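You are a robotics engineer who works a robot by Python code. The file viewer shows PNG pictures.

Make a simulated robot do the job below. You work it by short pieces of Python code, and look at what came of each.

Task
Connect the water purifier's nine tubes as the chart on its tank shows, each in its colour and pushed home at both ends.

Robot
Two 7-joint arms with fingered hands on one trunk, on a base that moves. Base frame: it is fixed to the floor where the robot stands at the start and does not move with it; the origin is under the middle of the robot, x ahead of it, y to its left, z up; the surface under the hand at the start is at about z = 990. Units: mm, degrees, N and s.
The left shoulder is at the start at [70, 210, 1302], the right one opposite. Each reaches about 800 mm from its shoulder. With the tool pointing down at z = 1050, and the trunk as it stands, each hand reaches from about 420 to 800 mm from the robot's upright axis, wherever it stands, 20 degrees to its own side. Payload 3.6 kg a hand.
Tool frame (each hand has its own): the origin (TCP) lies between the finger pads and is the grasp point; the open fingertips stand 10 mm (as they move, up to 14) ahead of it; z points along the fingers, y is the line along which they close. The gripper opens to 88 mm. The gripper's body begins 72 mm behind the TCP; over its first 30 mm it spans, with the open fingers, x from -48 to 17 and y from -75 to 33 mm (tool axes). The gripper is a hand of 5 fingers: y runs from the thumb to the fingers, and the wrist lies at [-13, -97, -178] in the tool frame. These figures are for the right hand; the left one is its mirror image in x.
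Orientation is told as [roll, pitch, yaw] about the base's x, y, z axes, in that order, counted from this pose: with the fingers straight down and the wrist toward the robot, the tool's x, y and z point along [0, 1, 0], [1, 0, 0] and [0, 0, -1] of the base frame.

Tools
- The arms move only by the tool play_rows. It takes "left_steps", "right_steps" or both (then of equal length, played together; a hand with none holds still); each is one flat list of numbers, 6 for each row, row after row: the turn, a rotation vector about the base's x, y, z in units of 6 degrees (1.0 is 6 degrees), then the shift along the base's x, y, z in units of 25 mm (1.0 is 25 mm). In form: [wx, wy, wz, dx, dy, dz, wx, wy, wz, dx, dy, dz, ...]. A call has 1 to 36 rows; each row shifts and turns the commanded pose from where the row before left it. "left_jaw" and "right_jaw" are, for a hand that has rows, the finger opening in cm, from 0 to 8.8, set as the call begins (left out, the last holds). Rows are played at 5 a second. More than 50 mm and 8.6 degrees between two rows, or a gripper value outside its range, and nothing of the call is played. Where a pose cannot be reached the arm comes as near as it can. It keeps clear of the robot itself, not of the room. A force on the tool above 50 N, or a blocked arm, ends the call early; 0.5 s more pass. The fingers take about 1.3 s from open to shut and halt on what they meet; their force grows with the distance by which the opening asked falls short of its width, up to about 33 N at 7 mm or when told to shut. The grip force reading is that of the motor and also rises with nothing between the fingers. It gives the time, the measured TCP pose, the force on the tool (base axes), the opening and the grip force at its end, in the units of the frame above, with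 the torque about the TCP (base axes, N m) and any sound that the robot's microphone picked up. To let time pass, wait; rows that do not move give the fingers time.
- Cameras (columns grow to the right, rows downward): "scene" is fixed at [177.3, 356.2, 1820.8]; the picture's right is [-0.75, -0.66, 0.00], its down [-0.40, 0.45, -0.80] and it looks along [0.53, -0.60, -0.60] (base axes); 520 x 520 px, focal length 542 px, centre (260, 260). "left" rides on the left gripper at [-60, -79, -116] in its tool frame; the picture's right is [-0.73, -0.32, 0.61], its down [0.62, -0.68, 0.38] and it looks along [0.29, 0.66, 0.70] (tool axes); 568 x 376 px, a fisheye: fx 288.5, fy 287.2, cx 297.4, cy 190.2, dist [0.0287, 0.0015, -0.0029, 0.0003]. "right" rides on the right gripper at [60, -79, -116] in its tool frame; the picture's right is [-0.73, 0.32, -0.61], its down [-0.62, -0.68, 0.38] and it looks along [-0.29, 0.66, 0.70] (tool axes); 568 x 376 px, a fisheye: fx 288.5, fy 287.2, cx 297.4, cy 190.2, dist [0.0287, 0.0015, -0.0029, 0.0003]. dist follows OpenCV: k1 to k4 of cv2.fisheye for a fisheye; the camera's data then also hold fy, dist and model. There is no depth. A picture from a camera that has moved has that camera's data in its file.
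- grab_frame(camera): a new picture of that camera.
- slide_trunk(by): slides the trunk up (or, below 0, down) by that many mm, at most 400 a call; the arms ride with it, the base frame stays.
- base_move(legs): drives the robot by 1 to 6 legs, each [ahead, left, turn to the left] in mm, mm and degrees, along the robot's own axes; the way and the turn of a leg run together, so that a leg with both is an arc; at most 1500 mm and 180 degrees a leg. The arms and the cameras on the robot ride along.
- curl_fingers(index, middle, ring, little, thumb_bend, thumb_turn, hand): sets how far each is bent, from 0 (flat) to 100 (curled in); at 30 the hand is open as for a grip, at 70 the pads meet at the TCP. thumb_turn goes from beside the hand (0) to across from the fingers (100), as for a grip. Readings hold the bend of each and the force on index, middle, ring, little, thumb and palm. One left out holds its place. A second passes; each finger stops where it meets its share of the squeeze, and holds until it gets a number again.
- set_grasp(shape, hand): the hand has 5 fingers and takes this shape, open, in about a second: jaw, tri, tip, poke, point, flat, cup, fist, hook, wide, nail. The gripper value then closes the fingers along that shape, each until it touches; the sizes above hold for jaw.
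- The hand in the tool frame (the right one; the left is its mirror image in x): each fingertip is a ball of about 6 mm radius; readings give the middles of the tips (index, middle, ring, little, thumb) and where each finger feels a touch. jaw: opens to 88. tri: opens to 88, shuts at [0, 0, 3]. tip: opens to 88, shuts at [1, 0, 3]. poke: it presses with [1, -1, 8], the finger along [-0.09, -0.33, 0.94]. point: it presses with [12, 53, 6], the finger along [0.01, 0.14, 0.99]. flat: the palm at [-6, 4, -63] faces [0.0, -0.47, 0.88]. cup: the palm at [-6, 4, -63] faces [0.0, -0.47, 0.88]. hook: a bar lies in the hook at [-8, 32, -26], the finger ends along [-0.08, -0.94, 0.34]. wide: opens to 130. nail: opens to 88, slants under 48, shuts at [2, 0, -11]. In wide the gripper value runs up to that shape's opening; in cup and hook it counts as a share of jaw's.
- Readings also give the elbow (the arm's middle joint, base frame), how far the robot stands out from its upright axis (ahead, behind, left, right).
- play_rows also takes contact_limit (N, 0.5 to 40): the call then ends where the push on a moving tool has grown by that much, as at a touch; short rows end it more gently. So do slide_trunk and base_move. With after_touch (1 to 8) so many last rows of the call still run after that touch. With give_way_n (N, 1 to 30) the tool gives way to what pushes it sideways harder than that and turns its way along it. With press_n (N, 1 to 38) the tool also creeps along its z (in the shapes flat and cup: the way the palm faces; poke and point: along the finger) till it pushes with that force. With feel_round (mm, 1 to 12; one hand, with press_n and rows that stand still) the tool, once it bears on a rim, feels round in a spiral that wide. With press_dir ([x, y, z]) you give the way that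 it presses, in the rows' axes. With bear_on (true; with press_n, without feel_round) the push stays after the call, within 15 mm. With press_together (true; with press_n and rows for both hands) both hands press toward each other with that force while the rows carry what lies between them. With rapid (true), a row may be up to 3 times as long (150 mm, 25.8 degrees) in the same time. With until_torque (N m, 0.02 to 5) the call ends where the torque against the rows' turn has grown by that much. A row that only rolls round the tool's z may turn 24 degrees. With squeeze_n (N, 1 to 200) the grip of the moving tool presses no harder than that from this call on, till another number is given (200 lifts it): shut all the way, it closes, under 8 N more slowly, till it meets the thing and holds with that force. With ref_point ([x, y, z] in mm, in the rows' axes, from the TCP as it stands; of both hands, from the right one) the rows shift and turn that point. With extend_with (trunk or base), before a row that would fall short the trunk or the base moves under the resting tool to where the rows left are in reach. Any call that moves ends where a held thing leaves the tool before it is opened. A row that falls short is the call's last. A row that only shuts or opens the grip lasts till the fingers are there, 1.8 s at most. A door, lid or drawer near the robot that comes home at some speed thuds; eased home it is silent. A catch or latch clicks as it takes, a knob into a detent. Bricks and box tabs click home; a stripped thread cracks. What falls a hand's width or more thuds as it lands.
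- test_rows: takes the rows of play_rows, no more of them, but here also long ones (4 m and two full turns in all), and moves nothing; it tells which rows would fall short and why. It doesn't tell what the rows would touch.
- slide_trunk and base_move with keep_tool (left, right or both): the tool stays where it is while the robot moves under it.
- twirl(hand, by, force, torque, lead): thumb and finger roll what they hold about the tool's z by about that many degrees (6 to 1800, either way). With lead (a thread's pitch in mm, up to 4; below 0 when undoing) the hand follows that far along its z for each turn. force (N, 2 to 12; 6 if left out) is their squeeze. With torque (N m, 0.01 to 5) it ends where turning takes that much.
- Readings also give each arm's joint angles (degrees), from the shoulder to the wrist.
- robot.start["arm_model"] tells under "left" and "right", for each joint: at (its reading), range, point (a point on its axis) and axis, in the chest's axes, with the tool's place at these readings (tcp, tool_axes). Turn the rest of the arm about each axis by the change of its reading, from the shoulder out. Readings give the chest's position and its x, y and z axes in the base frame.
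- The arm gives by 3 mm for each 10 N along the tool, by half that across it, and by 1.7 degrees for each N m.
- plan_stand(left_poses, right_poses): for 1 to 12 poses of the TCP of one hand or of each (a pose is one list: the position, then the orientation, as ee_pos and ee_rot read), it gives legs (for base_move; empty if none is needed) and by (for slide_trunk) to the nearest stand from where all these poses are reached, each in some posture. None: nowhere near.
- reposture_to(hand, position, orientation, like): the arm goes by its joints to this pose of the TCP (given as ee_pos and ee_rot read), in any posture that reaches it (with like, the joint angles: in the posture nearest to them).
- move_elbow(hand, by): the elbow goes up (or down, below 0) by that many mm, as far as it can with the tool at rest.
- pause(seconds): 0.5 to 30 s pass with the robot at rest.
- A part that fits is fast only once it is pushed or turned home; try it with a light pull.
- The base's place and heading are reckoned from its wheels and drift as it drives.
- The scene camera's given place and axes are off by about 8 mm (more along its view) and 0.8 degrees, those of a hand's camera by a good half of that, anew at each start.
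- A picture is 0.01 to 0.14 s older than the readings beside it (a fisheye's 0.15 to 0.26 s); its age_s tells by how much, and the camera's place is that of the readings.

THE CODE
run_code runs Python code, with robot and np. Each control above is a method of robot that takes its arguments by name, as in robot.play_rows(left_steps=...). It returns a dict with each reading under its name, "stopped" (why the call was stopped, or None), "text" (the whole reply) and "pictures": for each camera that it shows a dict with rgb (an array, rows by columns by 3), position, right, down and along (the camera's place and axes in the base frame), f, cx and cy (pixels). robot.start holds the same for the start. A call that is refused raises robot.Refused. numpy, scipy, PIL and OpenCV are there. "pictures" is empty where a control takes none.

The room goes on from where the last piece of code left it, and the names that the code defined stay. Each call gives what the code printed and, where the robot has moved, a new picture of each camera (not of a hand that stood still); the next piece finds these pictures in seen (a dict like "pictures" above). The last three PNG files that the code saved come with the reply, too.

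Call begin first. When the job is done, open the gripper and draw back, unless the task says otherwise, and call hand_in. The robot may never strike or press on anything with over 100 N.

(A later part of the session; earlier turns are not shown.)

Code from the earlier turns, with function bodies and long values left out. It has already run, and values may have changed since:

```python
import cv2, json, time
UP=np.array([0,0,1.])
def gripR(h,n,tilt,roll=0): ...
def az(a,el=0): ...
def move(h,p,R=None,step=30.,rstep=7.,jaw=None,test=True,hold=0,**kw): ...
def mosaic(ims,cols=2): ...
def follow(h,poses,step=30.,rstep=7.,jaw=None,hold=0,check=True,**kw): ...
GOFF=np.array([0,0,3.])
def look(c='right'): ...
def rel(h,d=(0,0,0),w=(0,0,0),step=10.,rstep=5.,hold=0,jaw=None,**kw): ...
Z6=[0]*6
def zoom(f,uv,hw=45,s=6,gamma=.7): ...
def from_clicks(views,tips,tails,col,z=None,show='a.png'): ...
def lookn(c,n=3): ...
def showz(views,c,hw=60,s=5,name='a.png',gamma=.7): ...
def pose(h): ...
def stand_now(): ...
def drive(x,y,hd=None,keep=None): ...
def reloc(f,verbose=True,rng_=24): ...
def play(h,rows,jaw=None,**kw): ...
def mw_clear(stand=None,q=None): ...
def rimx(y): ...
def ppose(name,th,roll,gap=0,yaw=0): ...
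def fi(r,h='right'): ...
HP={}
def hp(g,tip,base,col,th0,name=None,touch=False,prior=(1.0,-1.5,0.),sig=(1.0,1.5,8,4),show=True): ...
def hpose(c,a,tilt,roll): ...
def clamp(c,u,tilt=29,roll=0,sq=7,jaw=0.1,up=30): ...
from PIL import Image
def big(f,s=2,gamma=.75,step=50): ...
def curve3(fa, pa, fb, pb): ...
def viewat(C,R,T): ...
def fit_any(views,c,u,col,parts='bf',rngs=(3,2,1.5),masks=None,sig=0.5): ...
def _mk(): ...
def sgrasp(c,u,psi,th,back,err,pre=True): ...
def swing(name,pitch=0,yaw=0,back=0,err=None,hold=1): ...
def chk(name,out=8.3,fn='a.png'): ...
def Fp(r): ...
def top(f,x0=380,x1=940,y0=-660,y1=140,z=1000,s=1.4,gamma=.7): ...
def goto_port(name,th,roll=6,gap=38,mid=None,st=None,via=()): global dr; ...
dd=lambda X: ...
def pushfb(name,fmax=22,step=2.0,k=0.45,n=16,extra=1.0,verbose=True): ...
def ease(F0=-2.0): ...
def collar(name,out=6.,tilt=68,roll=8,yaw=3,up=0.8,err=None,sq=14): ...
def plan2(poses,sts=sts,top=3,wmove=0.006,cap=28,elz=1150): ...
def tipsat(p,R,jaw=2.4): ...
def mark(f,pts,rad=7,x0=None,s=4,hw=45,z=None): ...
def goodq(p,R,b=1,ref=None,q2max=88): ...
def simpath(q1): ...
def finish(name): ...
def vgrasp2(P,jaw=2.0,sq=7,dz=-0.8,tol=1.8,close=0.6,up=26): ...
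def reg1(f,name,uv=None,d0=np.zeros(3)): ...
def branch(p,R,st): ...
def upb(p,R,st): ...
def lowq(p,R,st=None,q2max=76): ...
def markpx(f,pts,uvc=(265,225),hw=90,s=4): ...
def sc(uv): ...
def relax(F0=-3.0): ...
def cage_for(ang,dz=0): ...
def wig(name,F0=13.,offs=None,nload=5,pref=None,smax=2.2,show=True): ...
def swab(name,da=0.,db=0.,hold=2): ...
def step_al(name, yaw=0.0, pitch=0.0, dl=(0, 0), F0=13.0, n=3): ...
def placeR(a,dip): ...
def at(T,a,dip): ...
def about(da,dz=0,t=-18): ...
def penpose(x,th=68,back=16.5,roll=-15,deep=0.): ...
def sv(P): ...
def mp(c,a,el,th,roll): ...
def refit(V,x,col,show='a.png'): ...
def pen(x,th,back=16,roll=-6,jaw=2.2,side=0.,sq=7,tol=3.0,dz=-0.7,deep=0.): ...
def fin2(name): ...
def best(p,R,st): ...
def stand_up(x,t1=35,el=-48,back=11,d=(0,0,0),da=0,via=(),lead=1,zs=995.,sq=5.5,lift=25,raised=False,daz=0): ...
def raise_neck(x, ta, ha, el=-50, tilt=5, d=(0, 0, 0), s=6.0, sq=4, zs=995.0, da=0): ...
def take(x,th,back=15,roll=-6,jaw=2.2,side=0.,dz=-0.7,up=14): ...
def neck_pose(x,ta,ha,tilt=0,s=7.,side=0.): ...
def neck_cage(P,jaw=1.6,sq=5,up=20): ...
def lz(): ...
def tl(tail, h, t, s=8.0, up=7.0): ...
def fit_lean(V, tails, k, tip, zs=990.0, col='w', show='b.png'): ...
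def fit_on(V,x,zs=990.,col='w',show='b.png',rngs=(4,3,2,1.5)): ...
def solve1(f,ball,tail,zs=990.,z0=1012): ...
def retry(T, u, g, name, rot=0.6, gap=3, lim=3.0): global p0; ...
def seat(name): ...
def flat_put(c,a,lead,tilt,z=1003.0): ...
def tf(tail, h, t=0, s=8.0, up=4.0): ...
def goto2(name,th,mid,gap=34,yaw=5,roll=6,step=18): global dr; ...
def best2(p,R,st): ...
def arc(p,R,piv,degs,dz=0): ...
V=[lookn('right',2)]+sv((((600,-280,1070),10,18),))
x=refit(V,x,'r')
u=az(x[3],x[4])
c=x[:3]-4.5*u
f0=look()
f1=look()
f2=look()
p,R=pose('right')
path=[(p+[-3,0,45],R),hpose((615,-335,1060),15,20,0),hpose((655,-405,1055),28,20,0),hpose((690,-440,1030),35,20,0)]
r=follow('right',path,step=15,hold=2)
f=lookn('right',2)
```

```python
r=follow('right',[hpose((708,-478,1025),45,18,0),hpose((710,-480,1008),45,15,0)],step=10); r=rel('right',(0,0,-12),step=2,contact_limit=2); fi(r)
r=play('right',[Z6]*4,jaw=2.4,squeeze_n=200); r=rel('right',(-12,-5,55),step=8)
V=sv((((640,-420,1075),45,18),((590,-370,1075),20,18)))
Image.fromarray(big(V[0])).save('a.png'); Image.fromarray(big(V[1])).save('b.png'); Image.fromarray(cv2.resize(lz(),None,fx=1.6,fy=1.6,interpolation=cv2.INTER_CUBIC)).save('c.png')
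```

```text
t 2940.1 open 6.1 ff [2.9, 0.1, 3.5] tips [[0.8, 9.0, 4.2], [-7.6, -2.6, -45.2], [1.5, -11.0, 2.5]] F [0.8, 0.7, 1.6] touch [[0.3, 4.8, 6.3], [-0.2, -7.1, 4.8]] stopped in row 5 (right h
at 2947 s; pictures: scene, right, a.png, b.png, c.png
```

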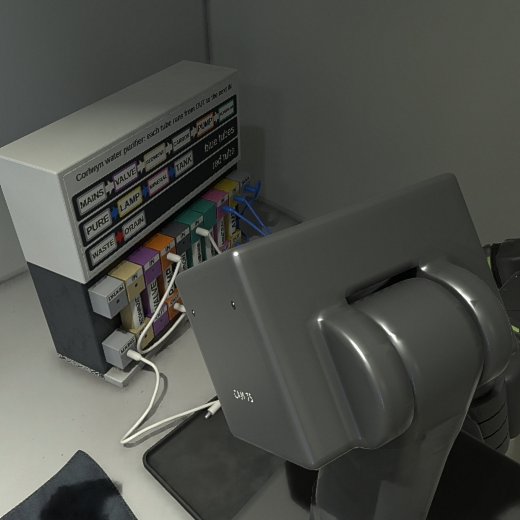

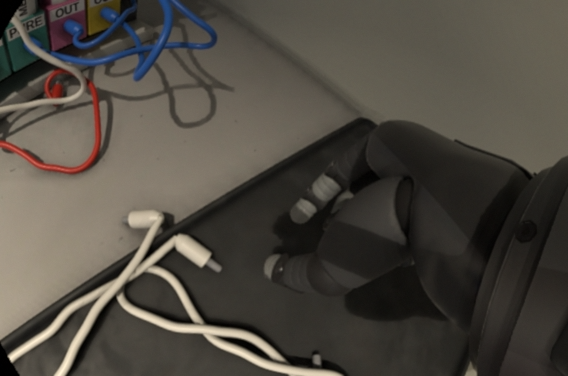

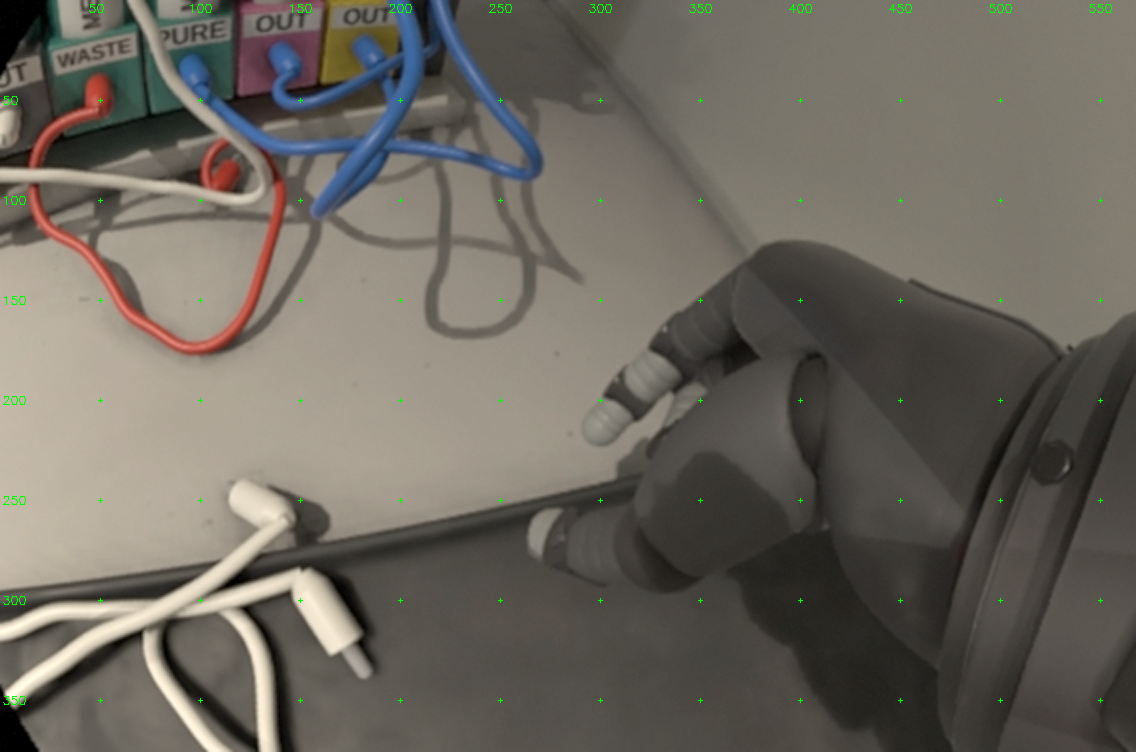

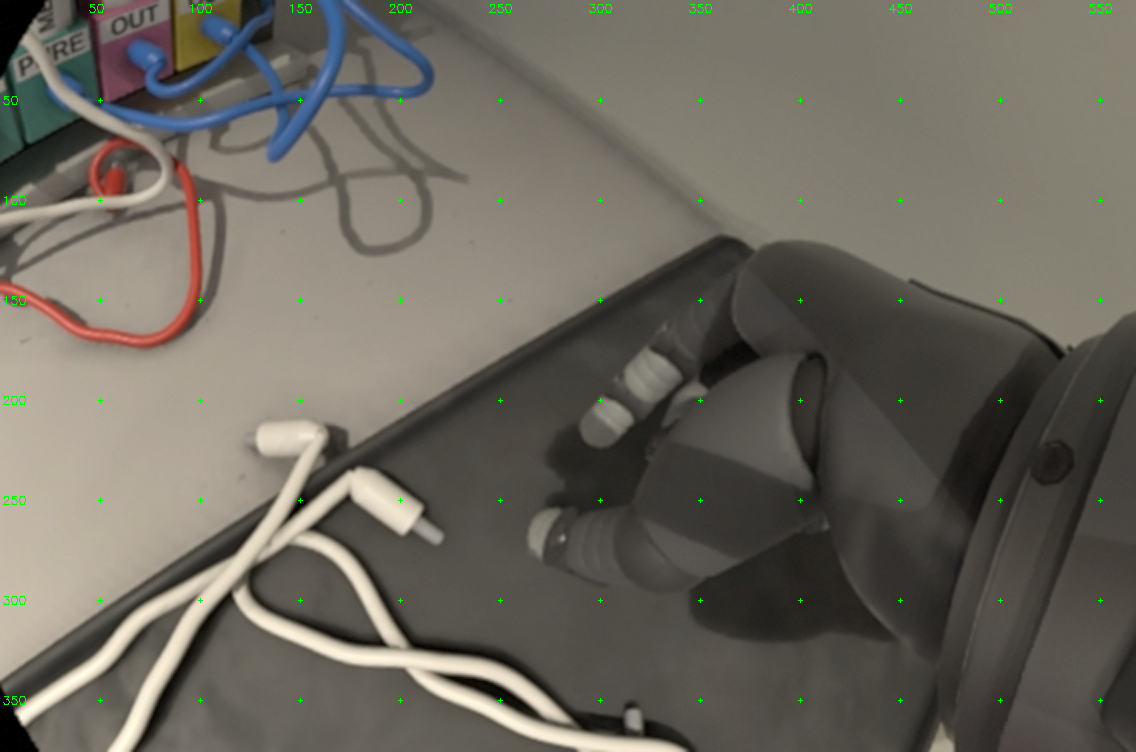

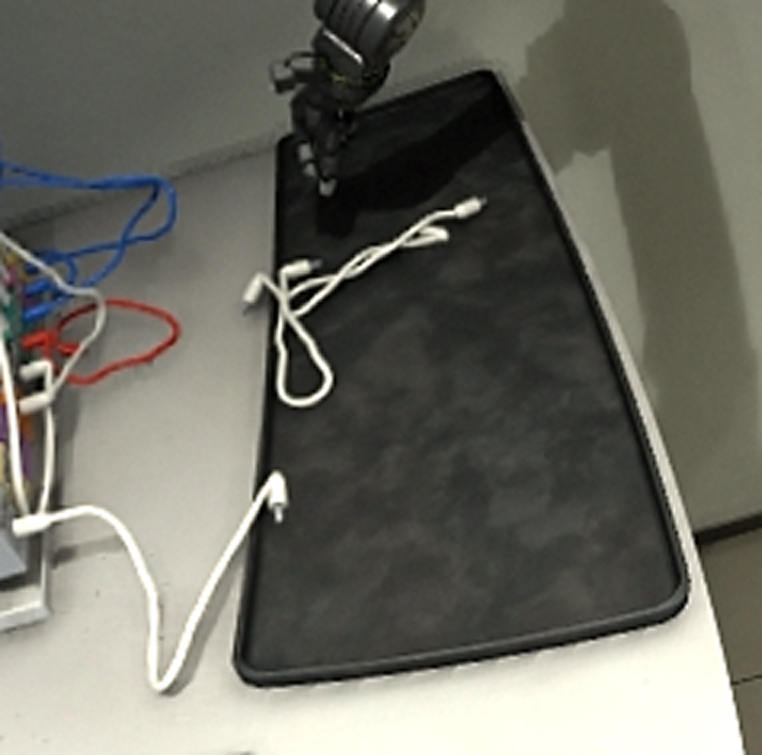

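```python
V.append(sv((((660,-340,1070),100,10),))[0])
showz(V,np.array([660,-335,1005.]),hw=50,s=4)
zc=stand_now()[3]
for nm in ('L2','L1'):
    print(nm,[(y,best(*ppose(nm,60,6,34,5),[185,y,0,zc]),best(*ppose(nm,60,6,-5,5),[185,y,0,zc])) for y in (190,230,270,310,350)])
print([(y,[best(*mp((685,-325,1005),a,-25,57,-6),[185,y,0,zc]) for a in (30,55)]) for y in (190,230,270,310)])
```

```text
L2 [(190, 19, 24), (230, 25, 29), (270, 30, 35), (310, 36, 39), (350, 41, 43)]
L1 [(190, 12, 17), (230, 17, 22), (270, 23, 26), (310, 28, 31), (350, 33, 36)]
[(190, [50, 67]), (230, [56, 56]), (270, [63, 48]), (310, [60, 29])]
at 2950 s; pictures: scene, right, a.png
```

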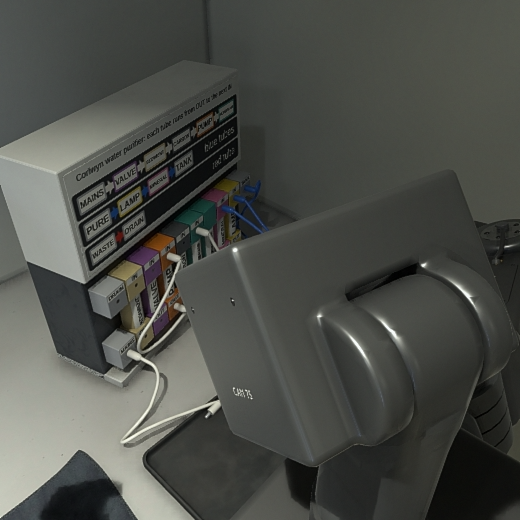

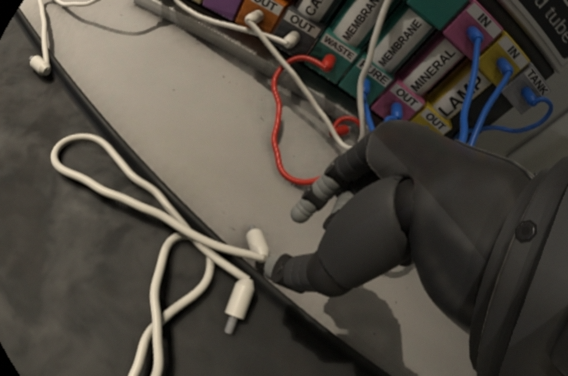

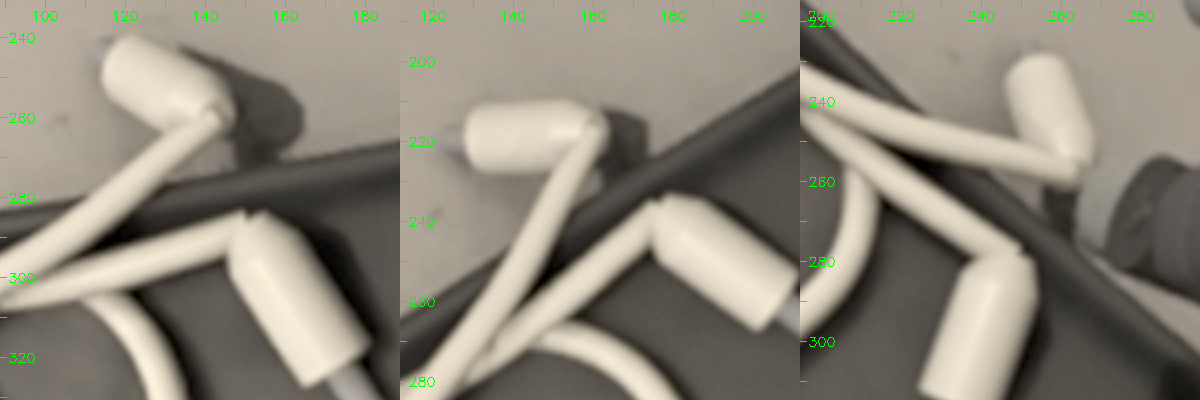

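```python
x=fit_lean(V,[(143,259),(160,215),(264,257)],1,(121,220))
Image.fromarray(top(V[2],450,740,-420,-100,1008,3)).save('a.png')
piv=np.array([660,-330,0.]); st=stand_now()
for a in (98,115,130,145,160,170):
    c=piv+145*az(a)+UP*1004
    print(a,c.round(),[best(*hpose(c,h,0,0),st) for h in (20,50,80,110)])
```

```text
tail [ 672.3 -341.6 1011.5] tip [ 697.2 -318.5  992. ] len 39.2 az,el 42.7 -29.8
fit [ 692.3 -326.7  991.8   37.6  -28. ] [40, 41, 41] 0.31 ball [ 699.4 -321.3  987.1]
98 [ 640. -186. 1004.] [6, 18, 34, 42]
115 [ 599. -199. 1004.] [5, 17, 28, 36]
130 [ 567. -219. 1004.] [4, 19, 26, 34]
145 [ 541. -247. 1004.] [4, 22, 26, 35]
160 [ 524. -280. 1004.] [9, 24, 29, 34]
170 [ 517. -305. 1004.] [18, 26, 33, 29]
at 2950 s; pictures: b.png, a.png
```

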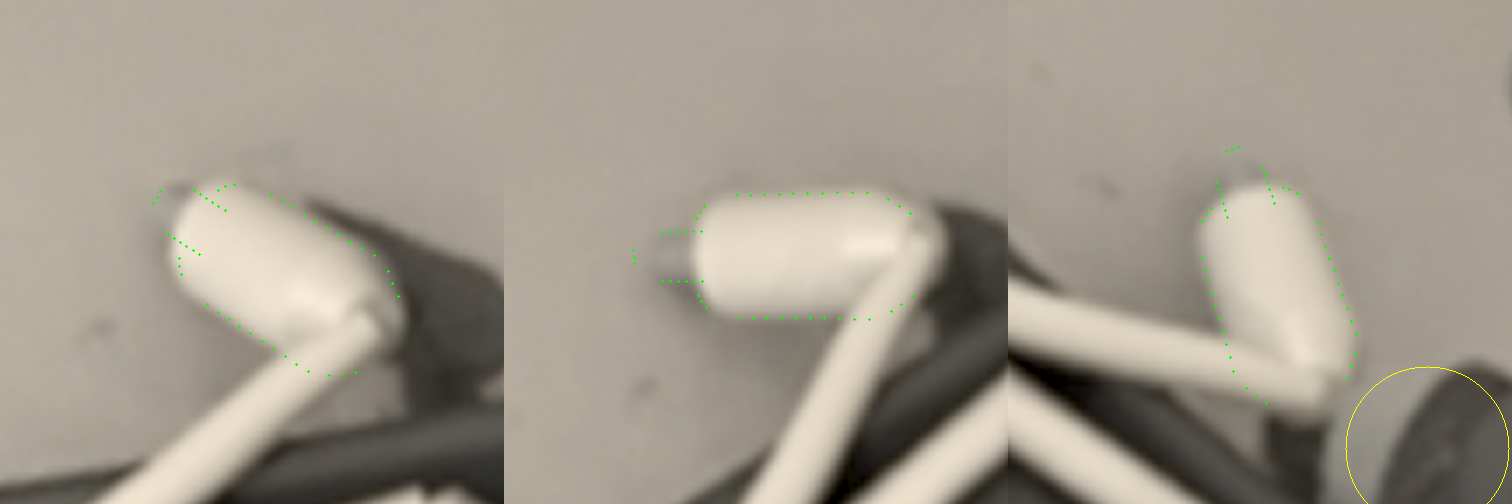

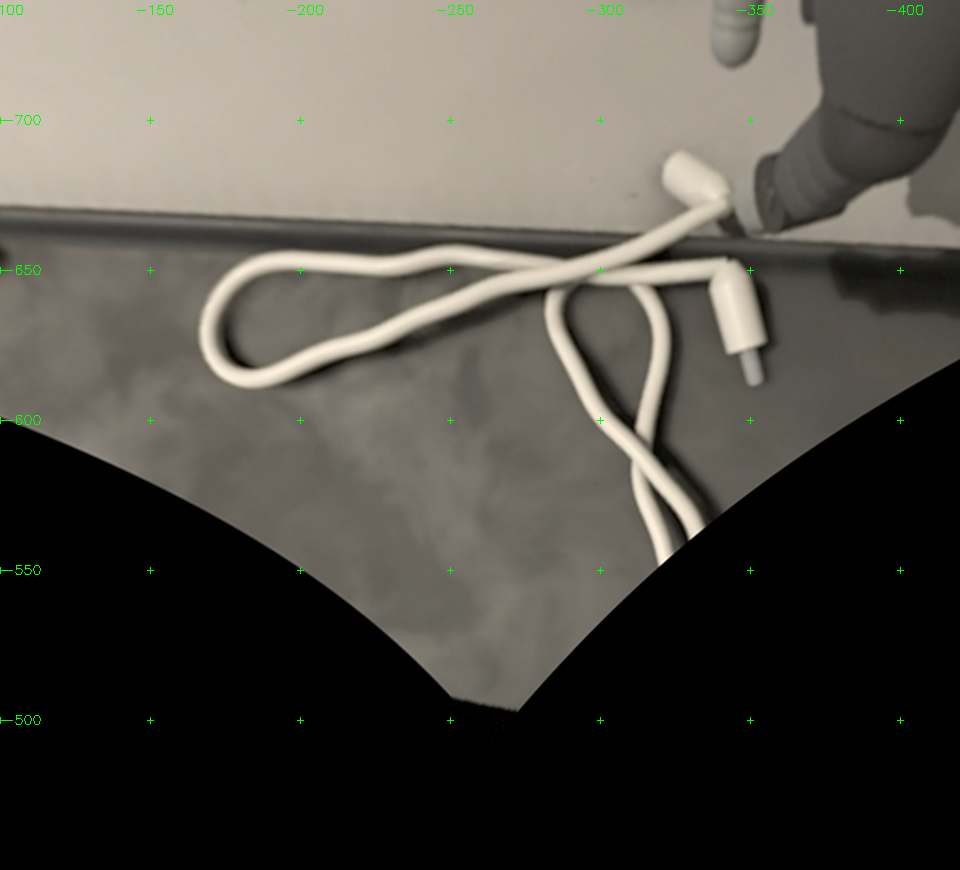

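```python
piv=np.array([662,-330,1003.]); 
r=follow('right',[hpose((634,-188,1045),90,0,0)],hold=3,jaw=0,squeeze_n=4); r=move('right',*hpose((634,-188,1003),90,0,0),step=5,contact_limit=2); fi(r); f0=look()
r=follow('right',[hpose(piv+142*az(a),90+(a-100)*0.3,0,0) for a in (110,120,130,140)],step=8,hold=2); f1=look()
r=follow('right',[hpose(piv+138*az(a),90+(a-100)*0.3,0,0) for a in (150,160)],step=8,hold=2); f2=look()
Image.fromarray(mosaic([cv2.resize(big(f,1,.6,1000),None,fx=1,fy=1) for f in (f0,f1,f2)],2)).save('a.png'); Image.fromarray(cv2.resize(lz(),None,fx=1.6,fy=1.6,interpolation=cv2.INTER_CUBIC)).save('c.png')
```

```text
t 2954.5 open 0.1 ff [0.0, 0.1, 0.1] tips [[0.9, 3.1, 2.4], [-7.2, -3.6, -46.5], [0.3, -6.1, 1.8]] F [0.4, 0.0, -0.5] touch []
at 2960 s; pictures: scene, right, a.png, c.png
```

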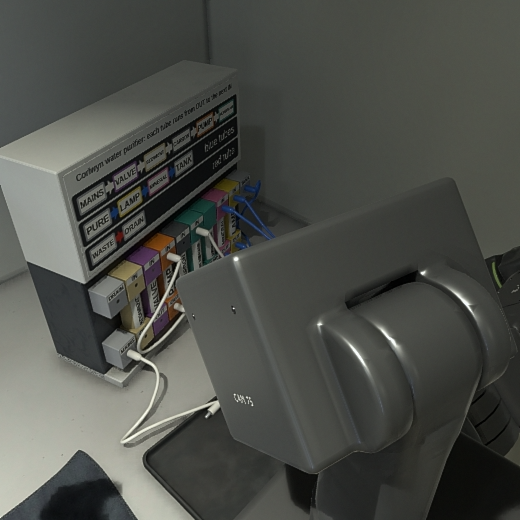

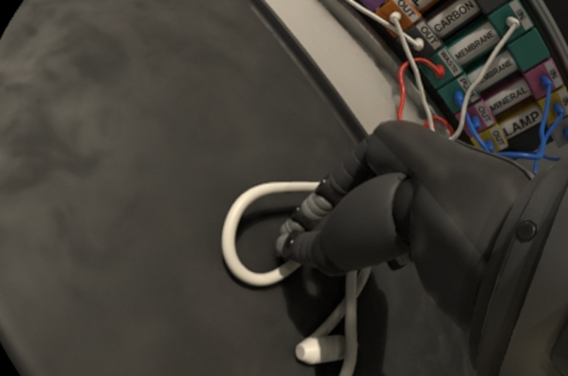

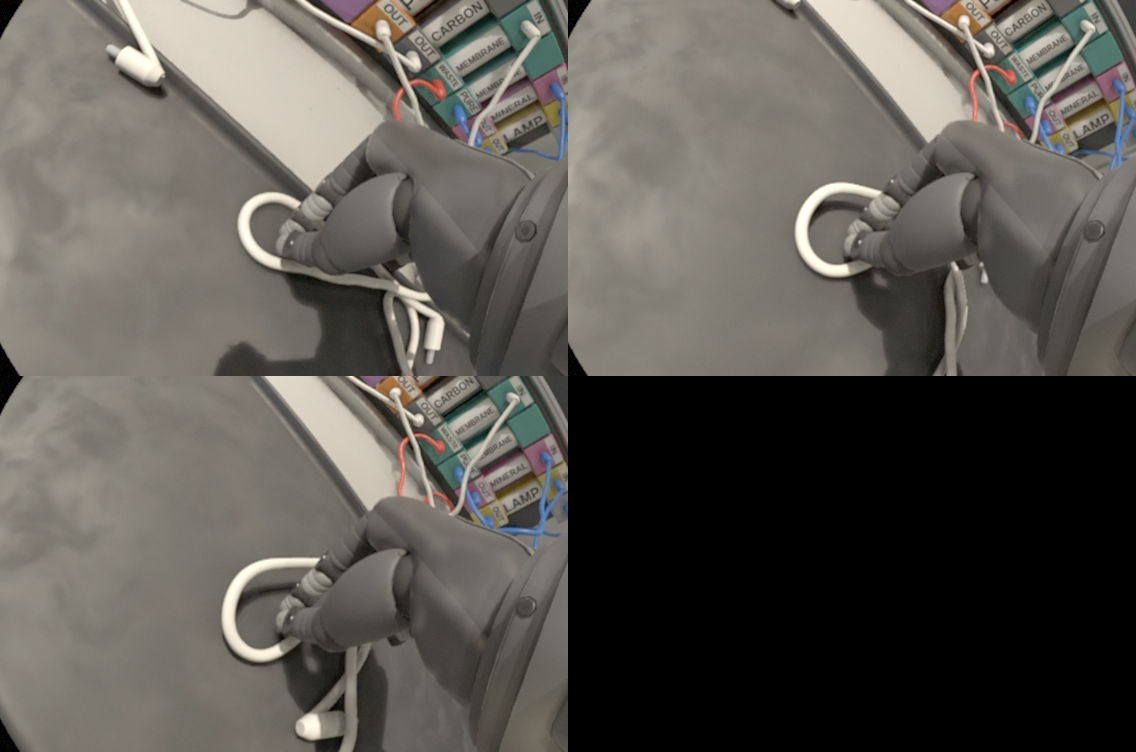

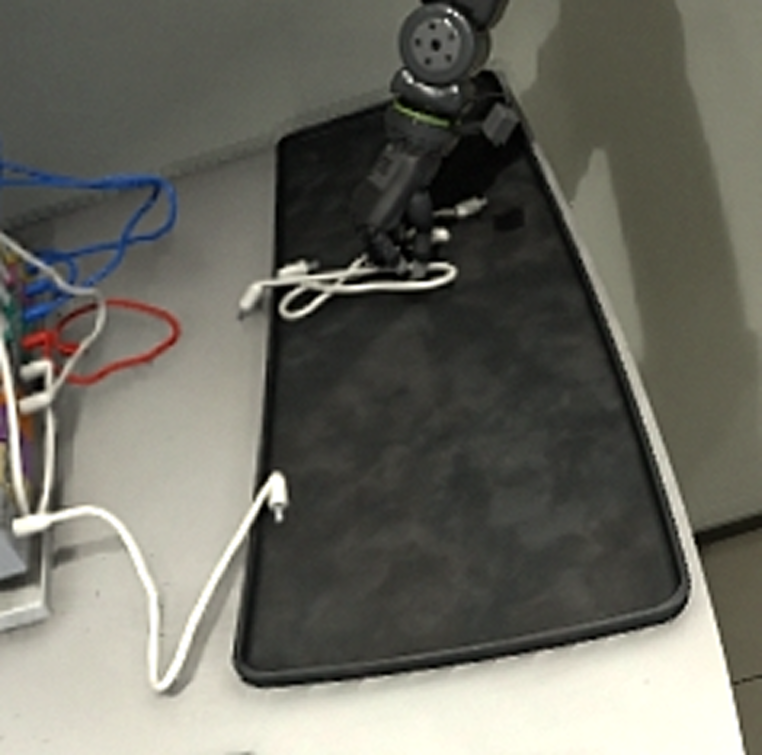

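```python
r=rel('right',(0,0,55),step=8)
r=follow('right',[hpose((650,-340,1085),70,18,0)],hold=1)
print(mw_clear([185,255,0,stand_now()[3]]))
r=drive(185,255)
r=follow('right',[hpose((690,-260,1100),60,30,0)],hold=3)
g,d,obs=reloc(lookn('right',2)); print(stand_now())
V=sv((((655,-345,1062),100,10),((665,-340,1062),15,20)))
showz(V,np.array([675,-335,1005.]),hw=55,s=5); print([f['position'] for f in V])
Image.fromarray(top(V[0],450,740,-420,-200,1008,3)).save('b.png')
```

```text
191.82750662885834
base [ 184.5  258.5    0.1 1388.1] None
reg right [-1.3   2.61  0.2  -0.07 -0.05  0.05] {'L1': 0.02, 'L2': 0.02}
[ 184.49  258.53    0.12 1388.9 ]
[array([ 567.66, -324.49, 1188.2 ]), array([ 658.28, -256.71, 1192.85])]
at 2973 s; pictures: scene, right, left, a.png, b.png
```

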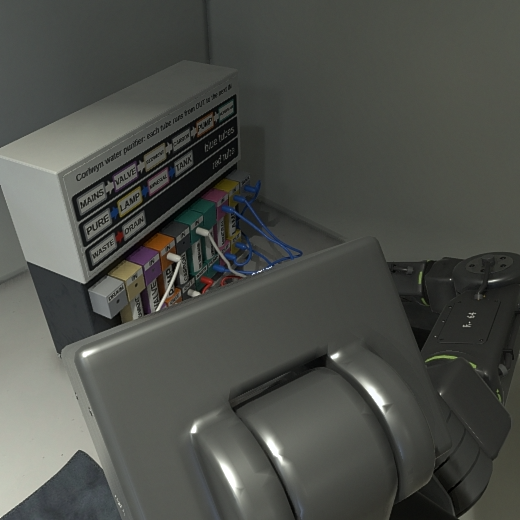

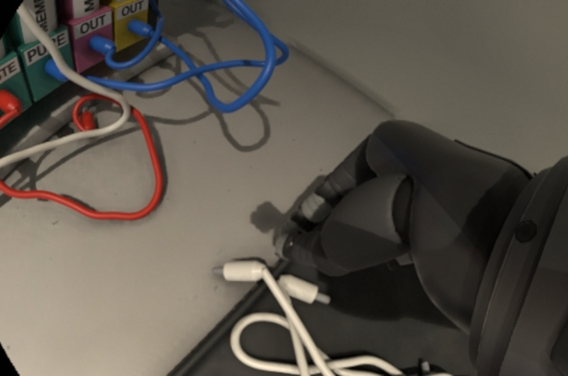

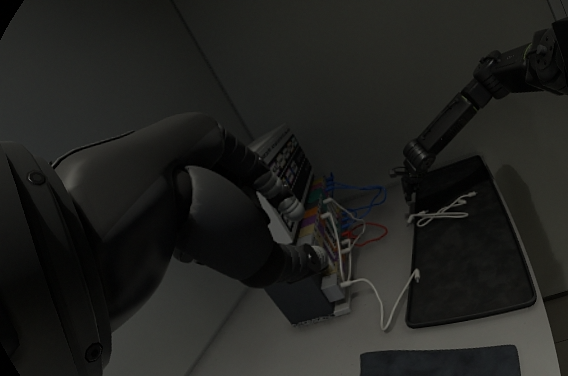

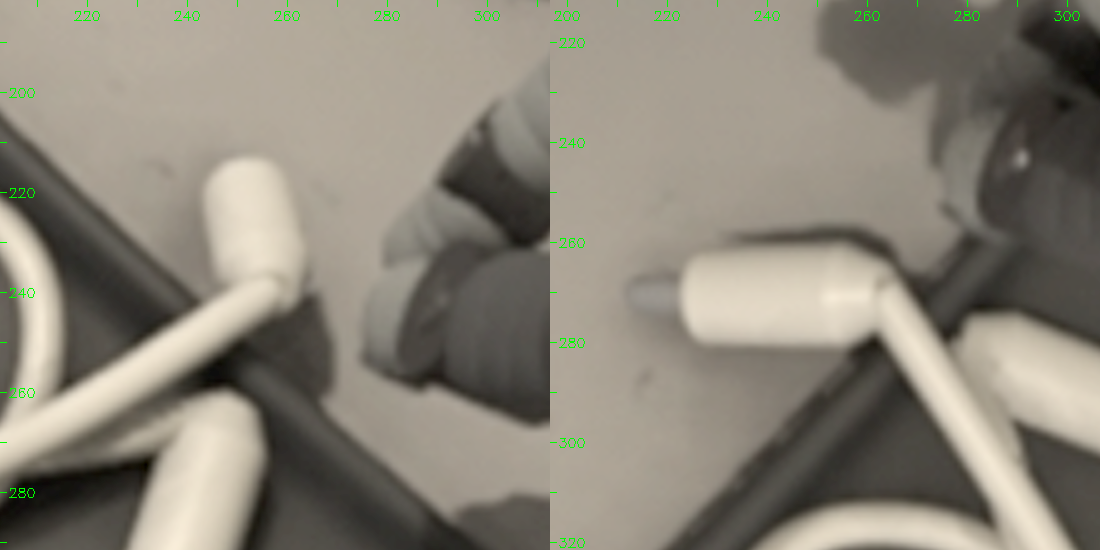

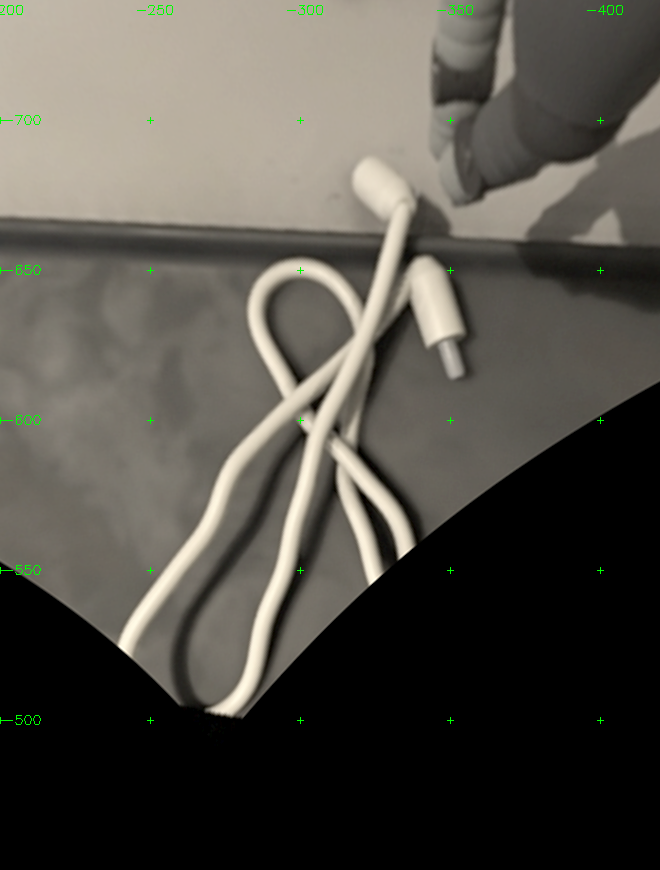

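```python
x=fit_lean(V,[(257.5,239),(263,269.5)],1,(213,270.5))
y=solve1(V[1],(215.5,270.5),(263,269.5))
print(np.round(tipsat(*penpose(x,57,15.5,-6),2.2),1))
```

```text
tail [ 667.7 -334.5 1015.1] tip [ 695.5 -318.5  992. ] len 39.5 az,el 30.0 -35.7
fit [ 686.6 -324.2  997.5   26.6  -38.4] [46, 47] 0.41 ball [ 693.6 -320.6  991.2]
ball [ 694.  -319.4  992.9] tail [ 667.7 -334.1 1016.2] res [0.] x [ 687.  -323.3  999.1   29.1  -37.7]
[[ 690.2 -341.1 1010.8]
 [ 678.9 -348.2 1006.4]
 [ 666.9 -314.5 1005.7]]
at 2973 s; pictures: b.png
```

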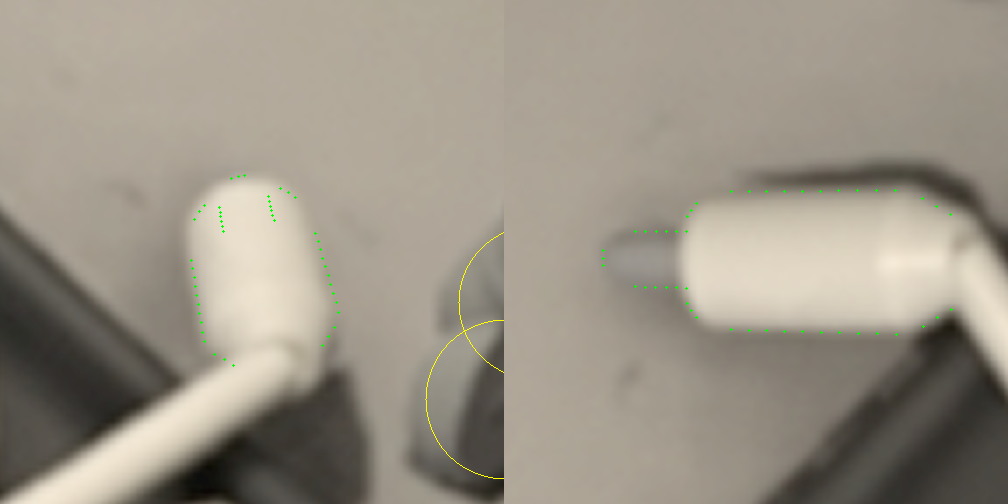

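```python
x=np.array([686.8,-323.8,998.6,28,-38.]); cg=x[:3]-15.5*az(x[3],x[4]); x2=np.r_[cg+15.5*az(24,-38),24,-38]
print(np.round(tipsat(*penpose(x2,57,15.5,-6),2.1),1), rimx(-315))
r=play('right',[Z6]*4,jaw=2.1,squeeze_n=200)
ok=take(x2,57,back=15.5,roll=-6,jaw=2.1,dz=-0.5); print(ok)
```

```text
[[ 689.7 -341.3 1011.8]
 [ 678.1 -347.8 1007.3]
 [ 668.1 -314.5 1006.7]] 663.4
[[689.7, -341.3, 1011.8], [678.1, -347.8, 1007.3], [668.1, -314.5, 1006.7]]
z-want 3.4
t 2979.9 open 19.7 ff [0.1, 0.0, 1.9] tips [[6.6, 16.2, 4.1], [-8.3, 15.9, 4.6], [1.1, -16.6, 2.6]] F [1.6, 0.1, 1.5] touch [[-3.7, -21.9, 4.8]] stopped in row 7 (right h
HALT touched too high
False
at 2980 s; pictures: scene, right, a.png
```

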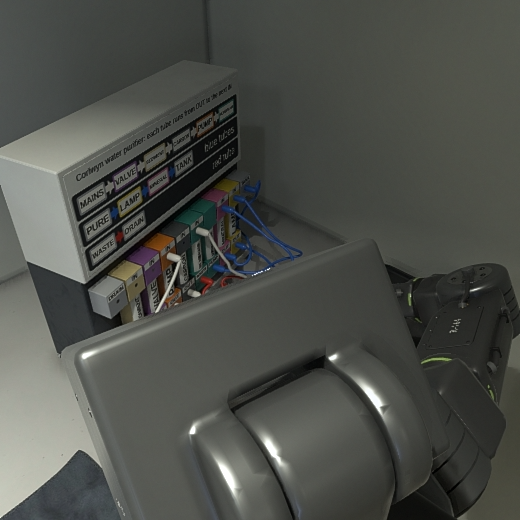

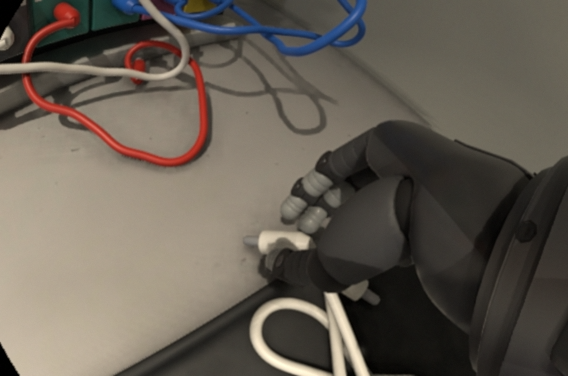

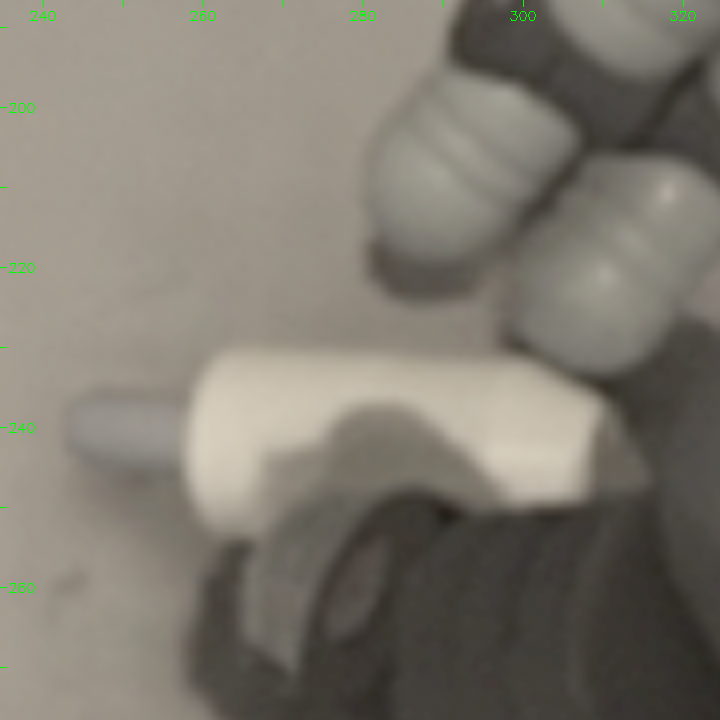

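```python
p,R=penpose(x2,57,15.5,-6)
r=play('right',[Z6]*3,jaw=1.7)
r=move('right',p+0.8*R[:,1]+np.array([0.8,0,-0.5]),R,step=1.5,contact_limit=2.0,test=False); print((pose('right')[0]-p).round(1)); fi(r); f0=look()
r=play('right',[Z6]*3,jaw=1.2,squeeze_n=7); 
r=move('right',p+np.array([0.5,0,-0.5]),R,step=1.5,contact_limit=2.0,test=False); print((pose('right')[0]-p).round(1)); fi(r); f1=look()
Image.fromarray(mosaic([zoom(f,(280,232),45,7,.65) for f in (f0,f1)],2)).save('a.png')
```

```text
[-0.4 -1.   4. ]
t 2982.6 open 10.6 ff [0.0, 0.7, 1.9] tips [[6.8, 8.8, 2.9], [-7.2, 11.9, 3.5], [0.3, -12.0, 2.0]] F [1.7, -0.5, 0.9] touch [[-6.1, 5.8, 3.7], [-3.8, -12.1, 4.4]] stopped in row 3 (right h
[ 0.4 -0.9 -0.5]
t 2985.1 open 11.4 ff [0.1, 0.7, 2.7] tips [[7.2, 9.8, 3.0], [-7.2, 11.0, 3.3], [0.6, -12.5, 2.6]] F [1.4, -0.2, 2.0] touch [[-7.1, 5.3, 2.0], [-2.6, -13.3, 1.1]] stopped in row 4 (right h
at 2985 s; pictures: scene, right, a.png
```

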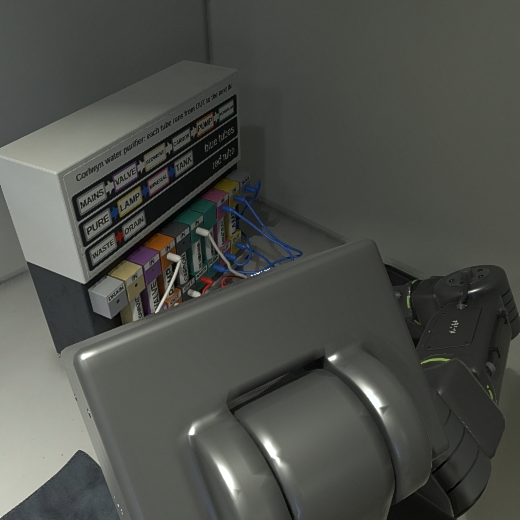

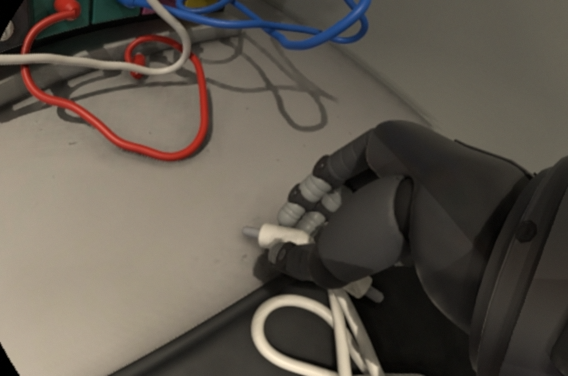

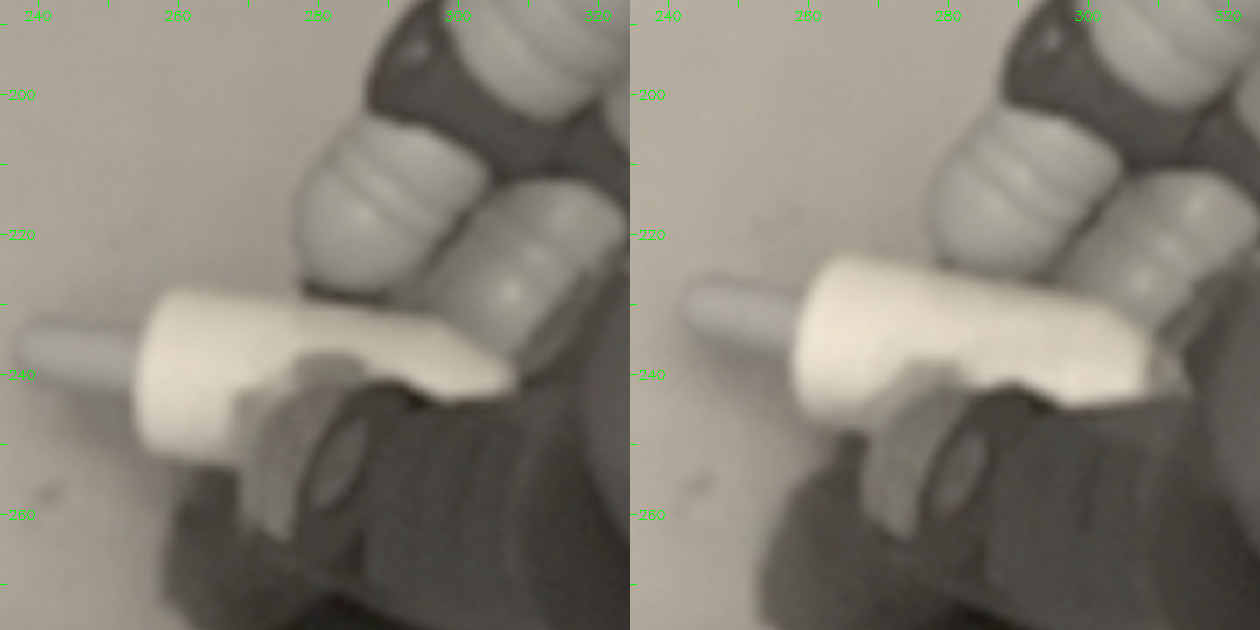

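```python
r=play('right',[Z6]*7,jaw=0.6,squeeze_n=7); fi(r); f1=look()
r=rel('right',(1,0,14),step=4,hold=2); fi(r); f2=look()
Image.fromarray(mosaic([zoom(f,(280,232),45,7,.65) for f in (f1,f2)],2)).save('a.png')
```

```text
t 2987.0 open 9.6 ff [1.2, 2.9, 4.0] tips [[7.3, 9.1, 3.7], [-6.5, 12.0, 1.7], [1.3, -9.4, 2.5]] F [0.21, 0.21, 1.03] touch [[4.9, 6.5, 5.6], [-6.9, 8.0, 3.2], [0.0, -5.3, 4.0]] 
t 2988.3 open 9.5 ff [1.0, 2.7, 3.5] tips [[6.6, 8.1, 3.1], [-8.8, 11.2, 2.4], [1.5, -9.8, 2.0]] F [0.06, 0.51, 0.01] touch [[4.8, 5.1, 4.7], [-7.4, 6.1, 1.9], [-0.3, -5.8, 3.3]]
at 2988 s; pictures: scene, right, a.png
```

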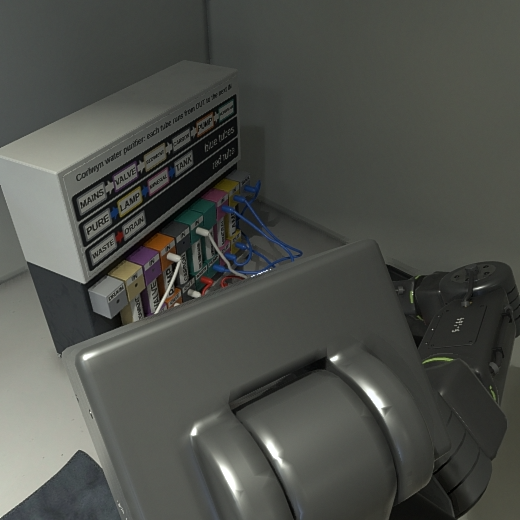

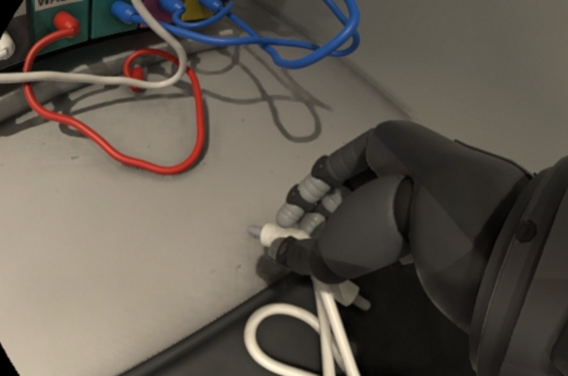

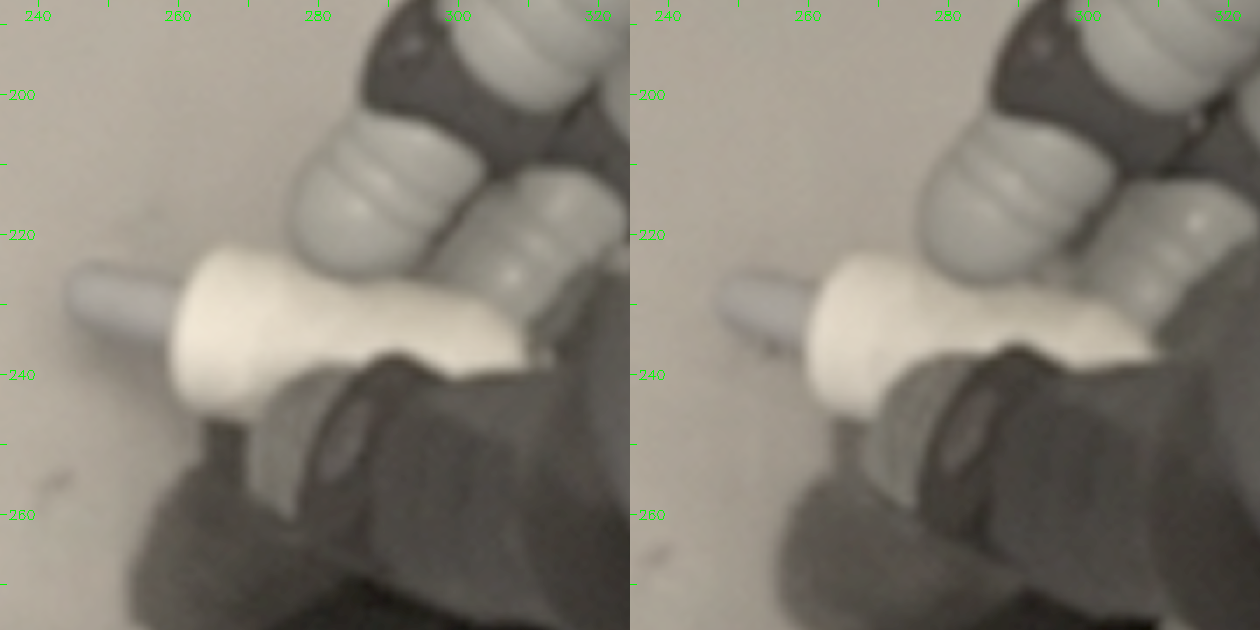

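```python
print(HP, GOFF)
r=play('right',[Z6]*3); fi(r)
g=lookn('right',2); g['tcp']=g.get('tcp',pose('right'))
Image.fromarray(zoom(g,(270,232),36,11,.65)).save('a.png')
T,u=hp(g,(247.2,229.3),(260,233.2),'w',61.5,None,prior=(0.6,0.2,-3.5),sig=(0.9,1.0,7,5))
```

```text
{'z': array([16.61,  0.76,  0.55, 60.67, -6.99]), 'Tt': array([14.87, -2.85, 28.35]), 'ut': array([ 0.49, -0.12,  0.87])} [0. 0. 3.]
t 2989.1 open 9.6 ff [0.9, 2.8, 3.3] tips [[6.6, 8.1, 3.1], [-8.8, 11.2, 2.4], [1.5, -9.8, 2.0]] F [-0.31, 0.08, -0.08] touch [[4.0, 6.1, 5.0], [-6.9, 7.0, 1.4], [0.2, -6.1, 3.3]] 
front,ey,ev,th,yaw [15.8 -0.6 -0.7 54.5  3.5] cost 5.8 nE 0 apex [247.1 229.8] base [260.2 232.3]
at 2989 s; pictures: scene, a.png, b.png
```

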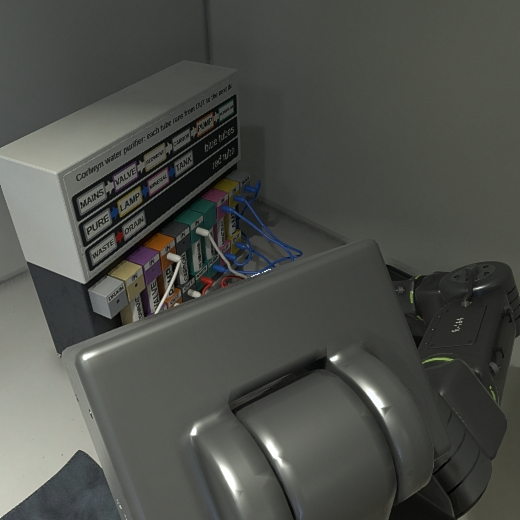

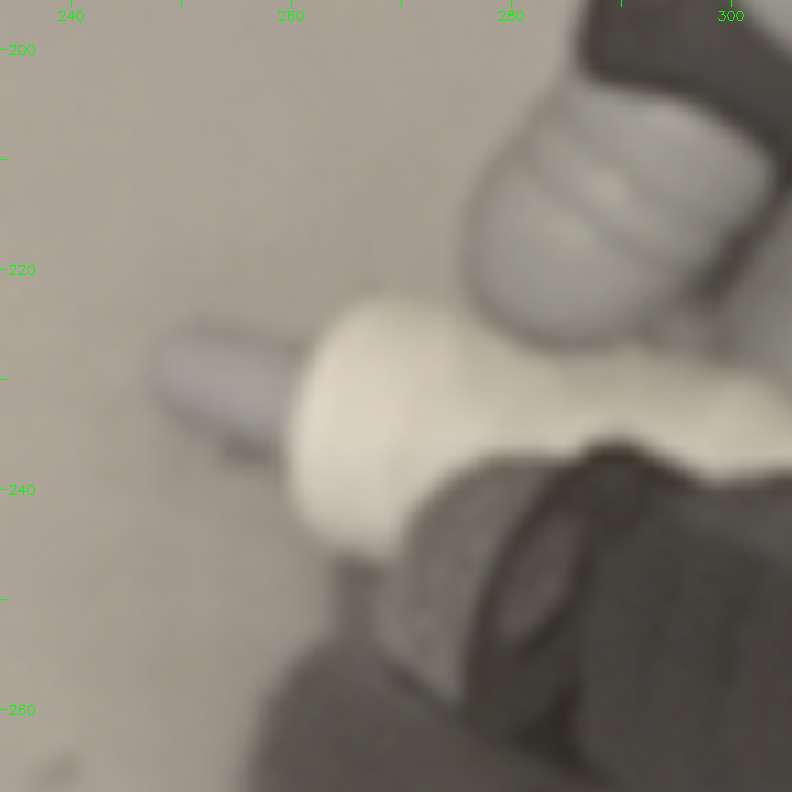

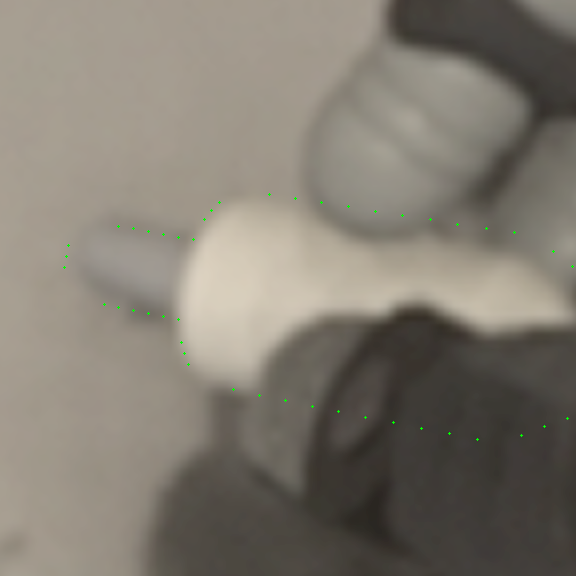

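```python
p0_,R=penpose(x2,57,15.5,-6); tgt=p0_+np.array([7,1,0])
r=move('right',tgt+UP*8,R,step=3,test=False); r=move('right',tgt-UP*2,R,step=1.2,contact_limit=1.0,test=False); print((pose('right')[0]-tgt).round(1)); fi(r); f0=look()
r=play('right',[Z6]*5,jaw=1.8,squeeze_n=200); fi(r); f1=look()
Image.fromarray(mosaic([zoom(f,(280,232),45,7,.65) for f in (f0,f1)],2)).save('a.png')
```

```text
[0.  0.1 1.2]
t 2992.6 open 8.2 ff [1.2, 3.2, 3.7] tips [[7.0, 8.2, 2.1], [-8.8, 11.2, 2.4], [1.5, -8.7, 3.0]] F [-0.3, -0.4, 0.3] touch [[3.6, 4.9, 4.4], [-6.9, 7.2, 2.8], [-1.0, -6.1, 4.2]] stopped in row 9 (right h
t 2994.9 open 16.6 ff [0.1, 0.0, 0.0] tips [[6.5, 15.4, 2.8], [-6.5, 15.0, 2.7], [-0.7, -16.0, 2.9]] F [-0.11, 0.07, 0.25] touch []
at 2995 s; pictures: scene, right, a.png
```

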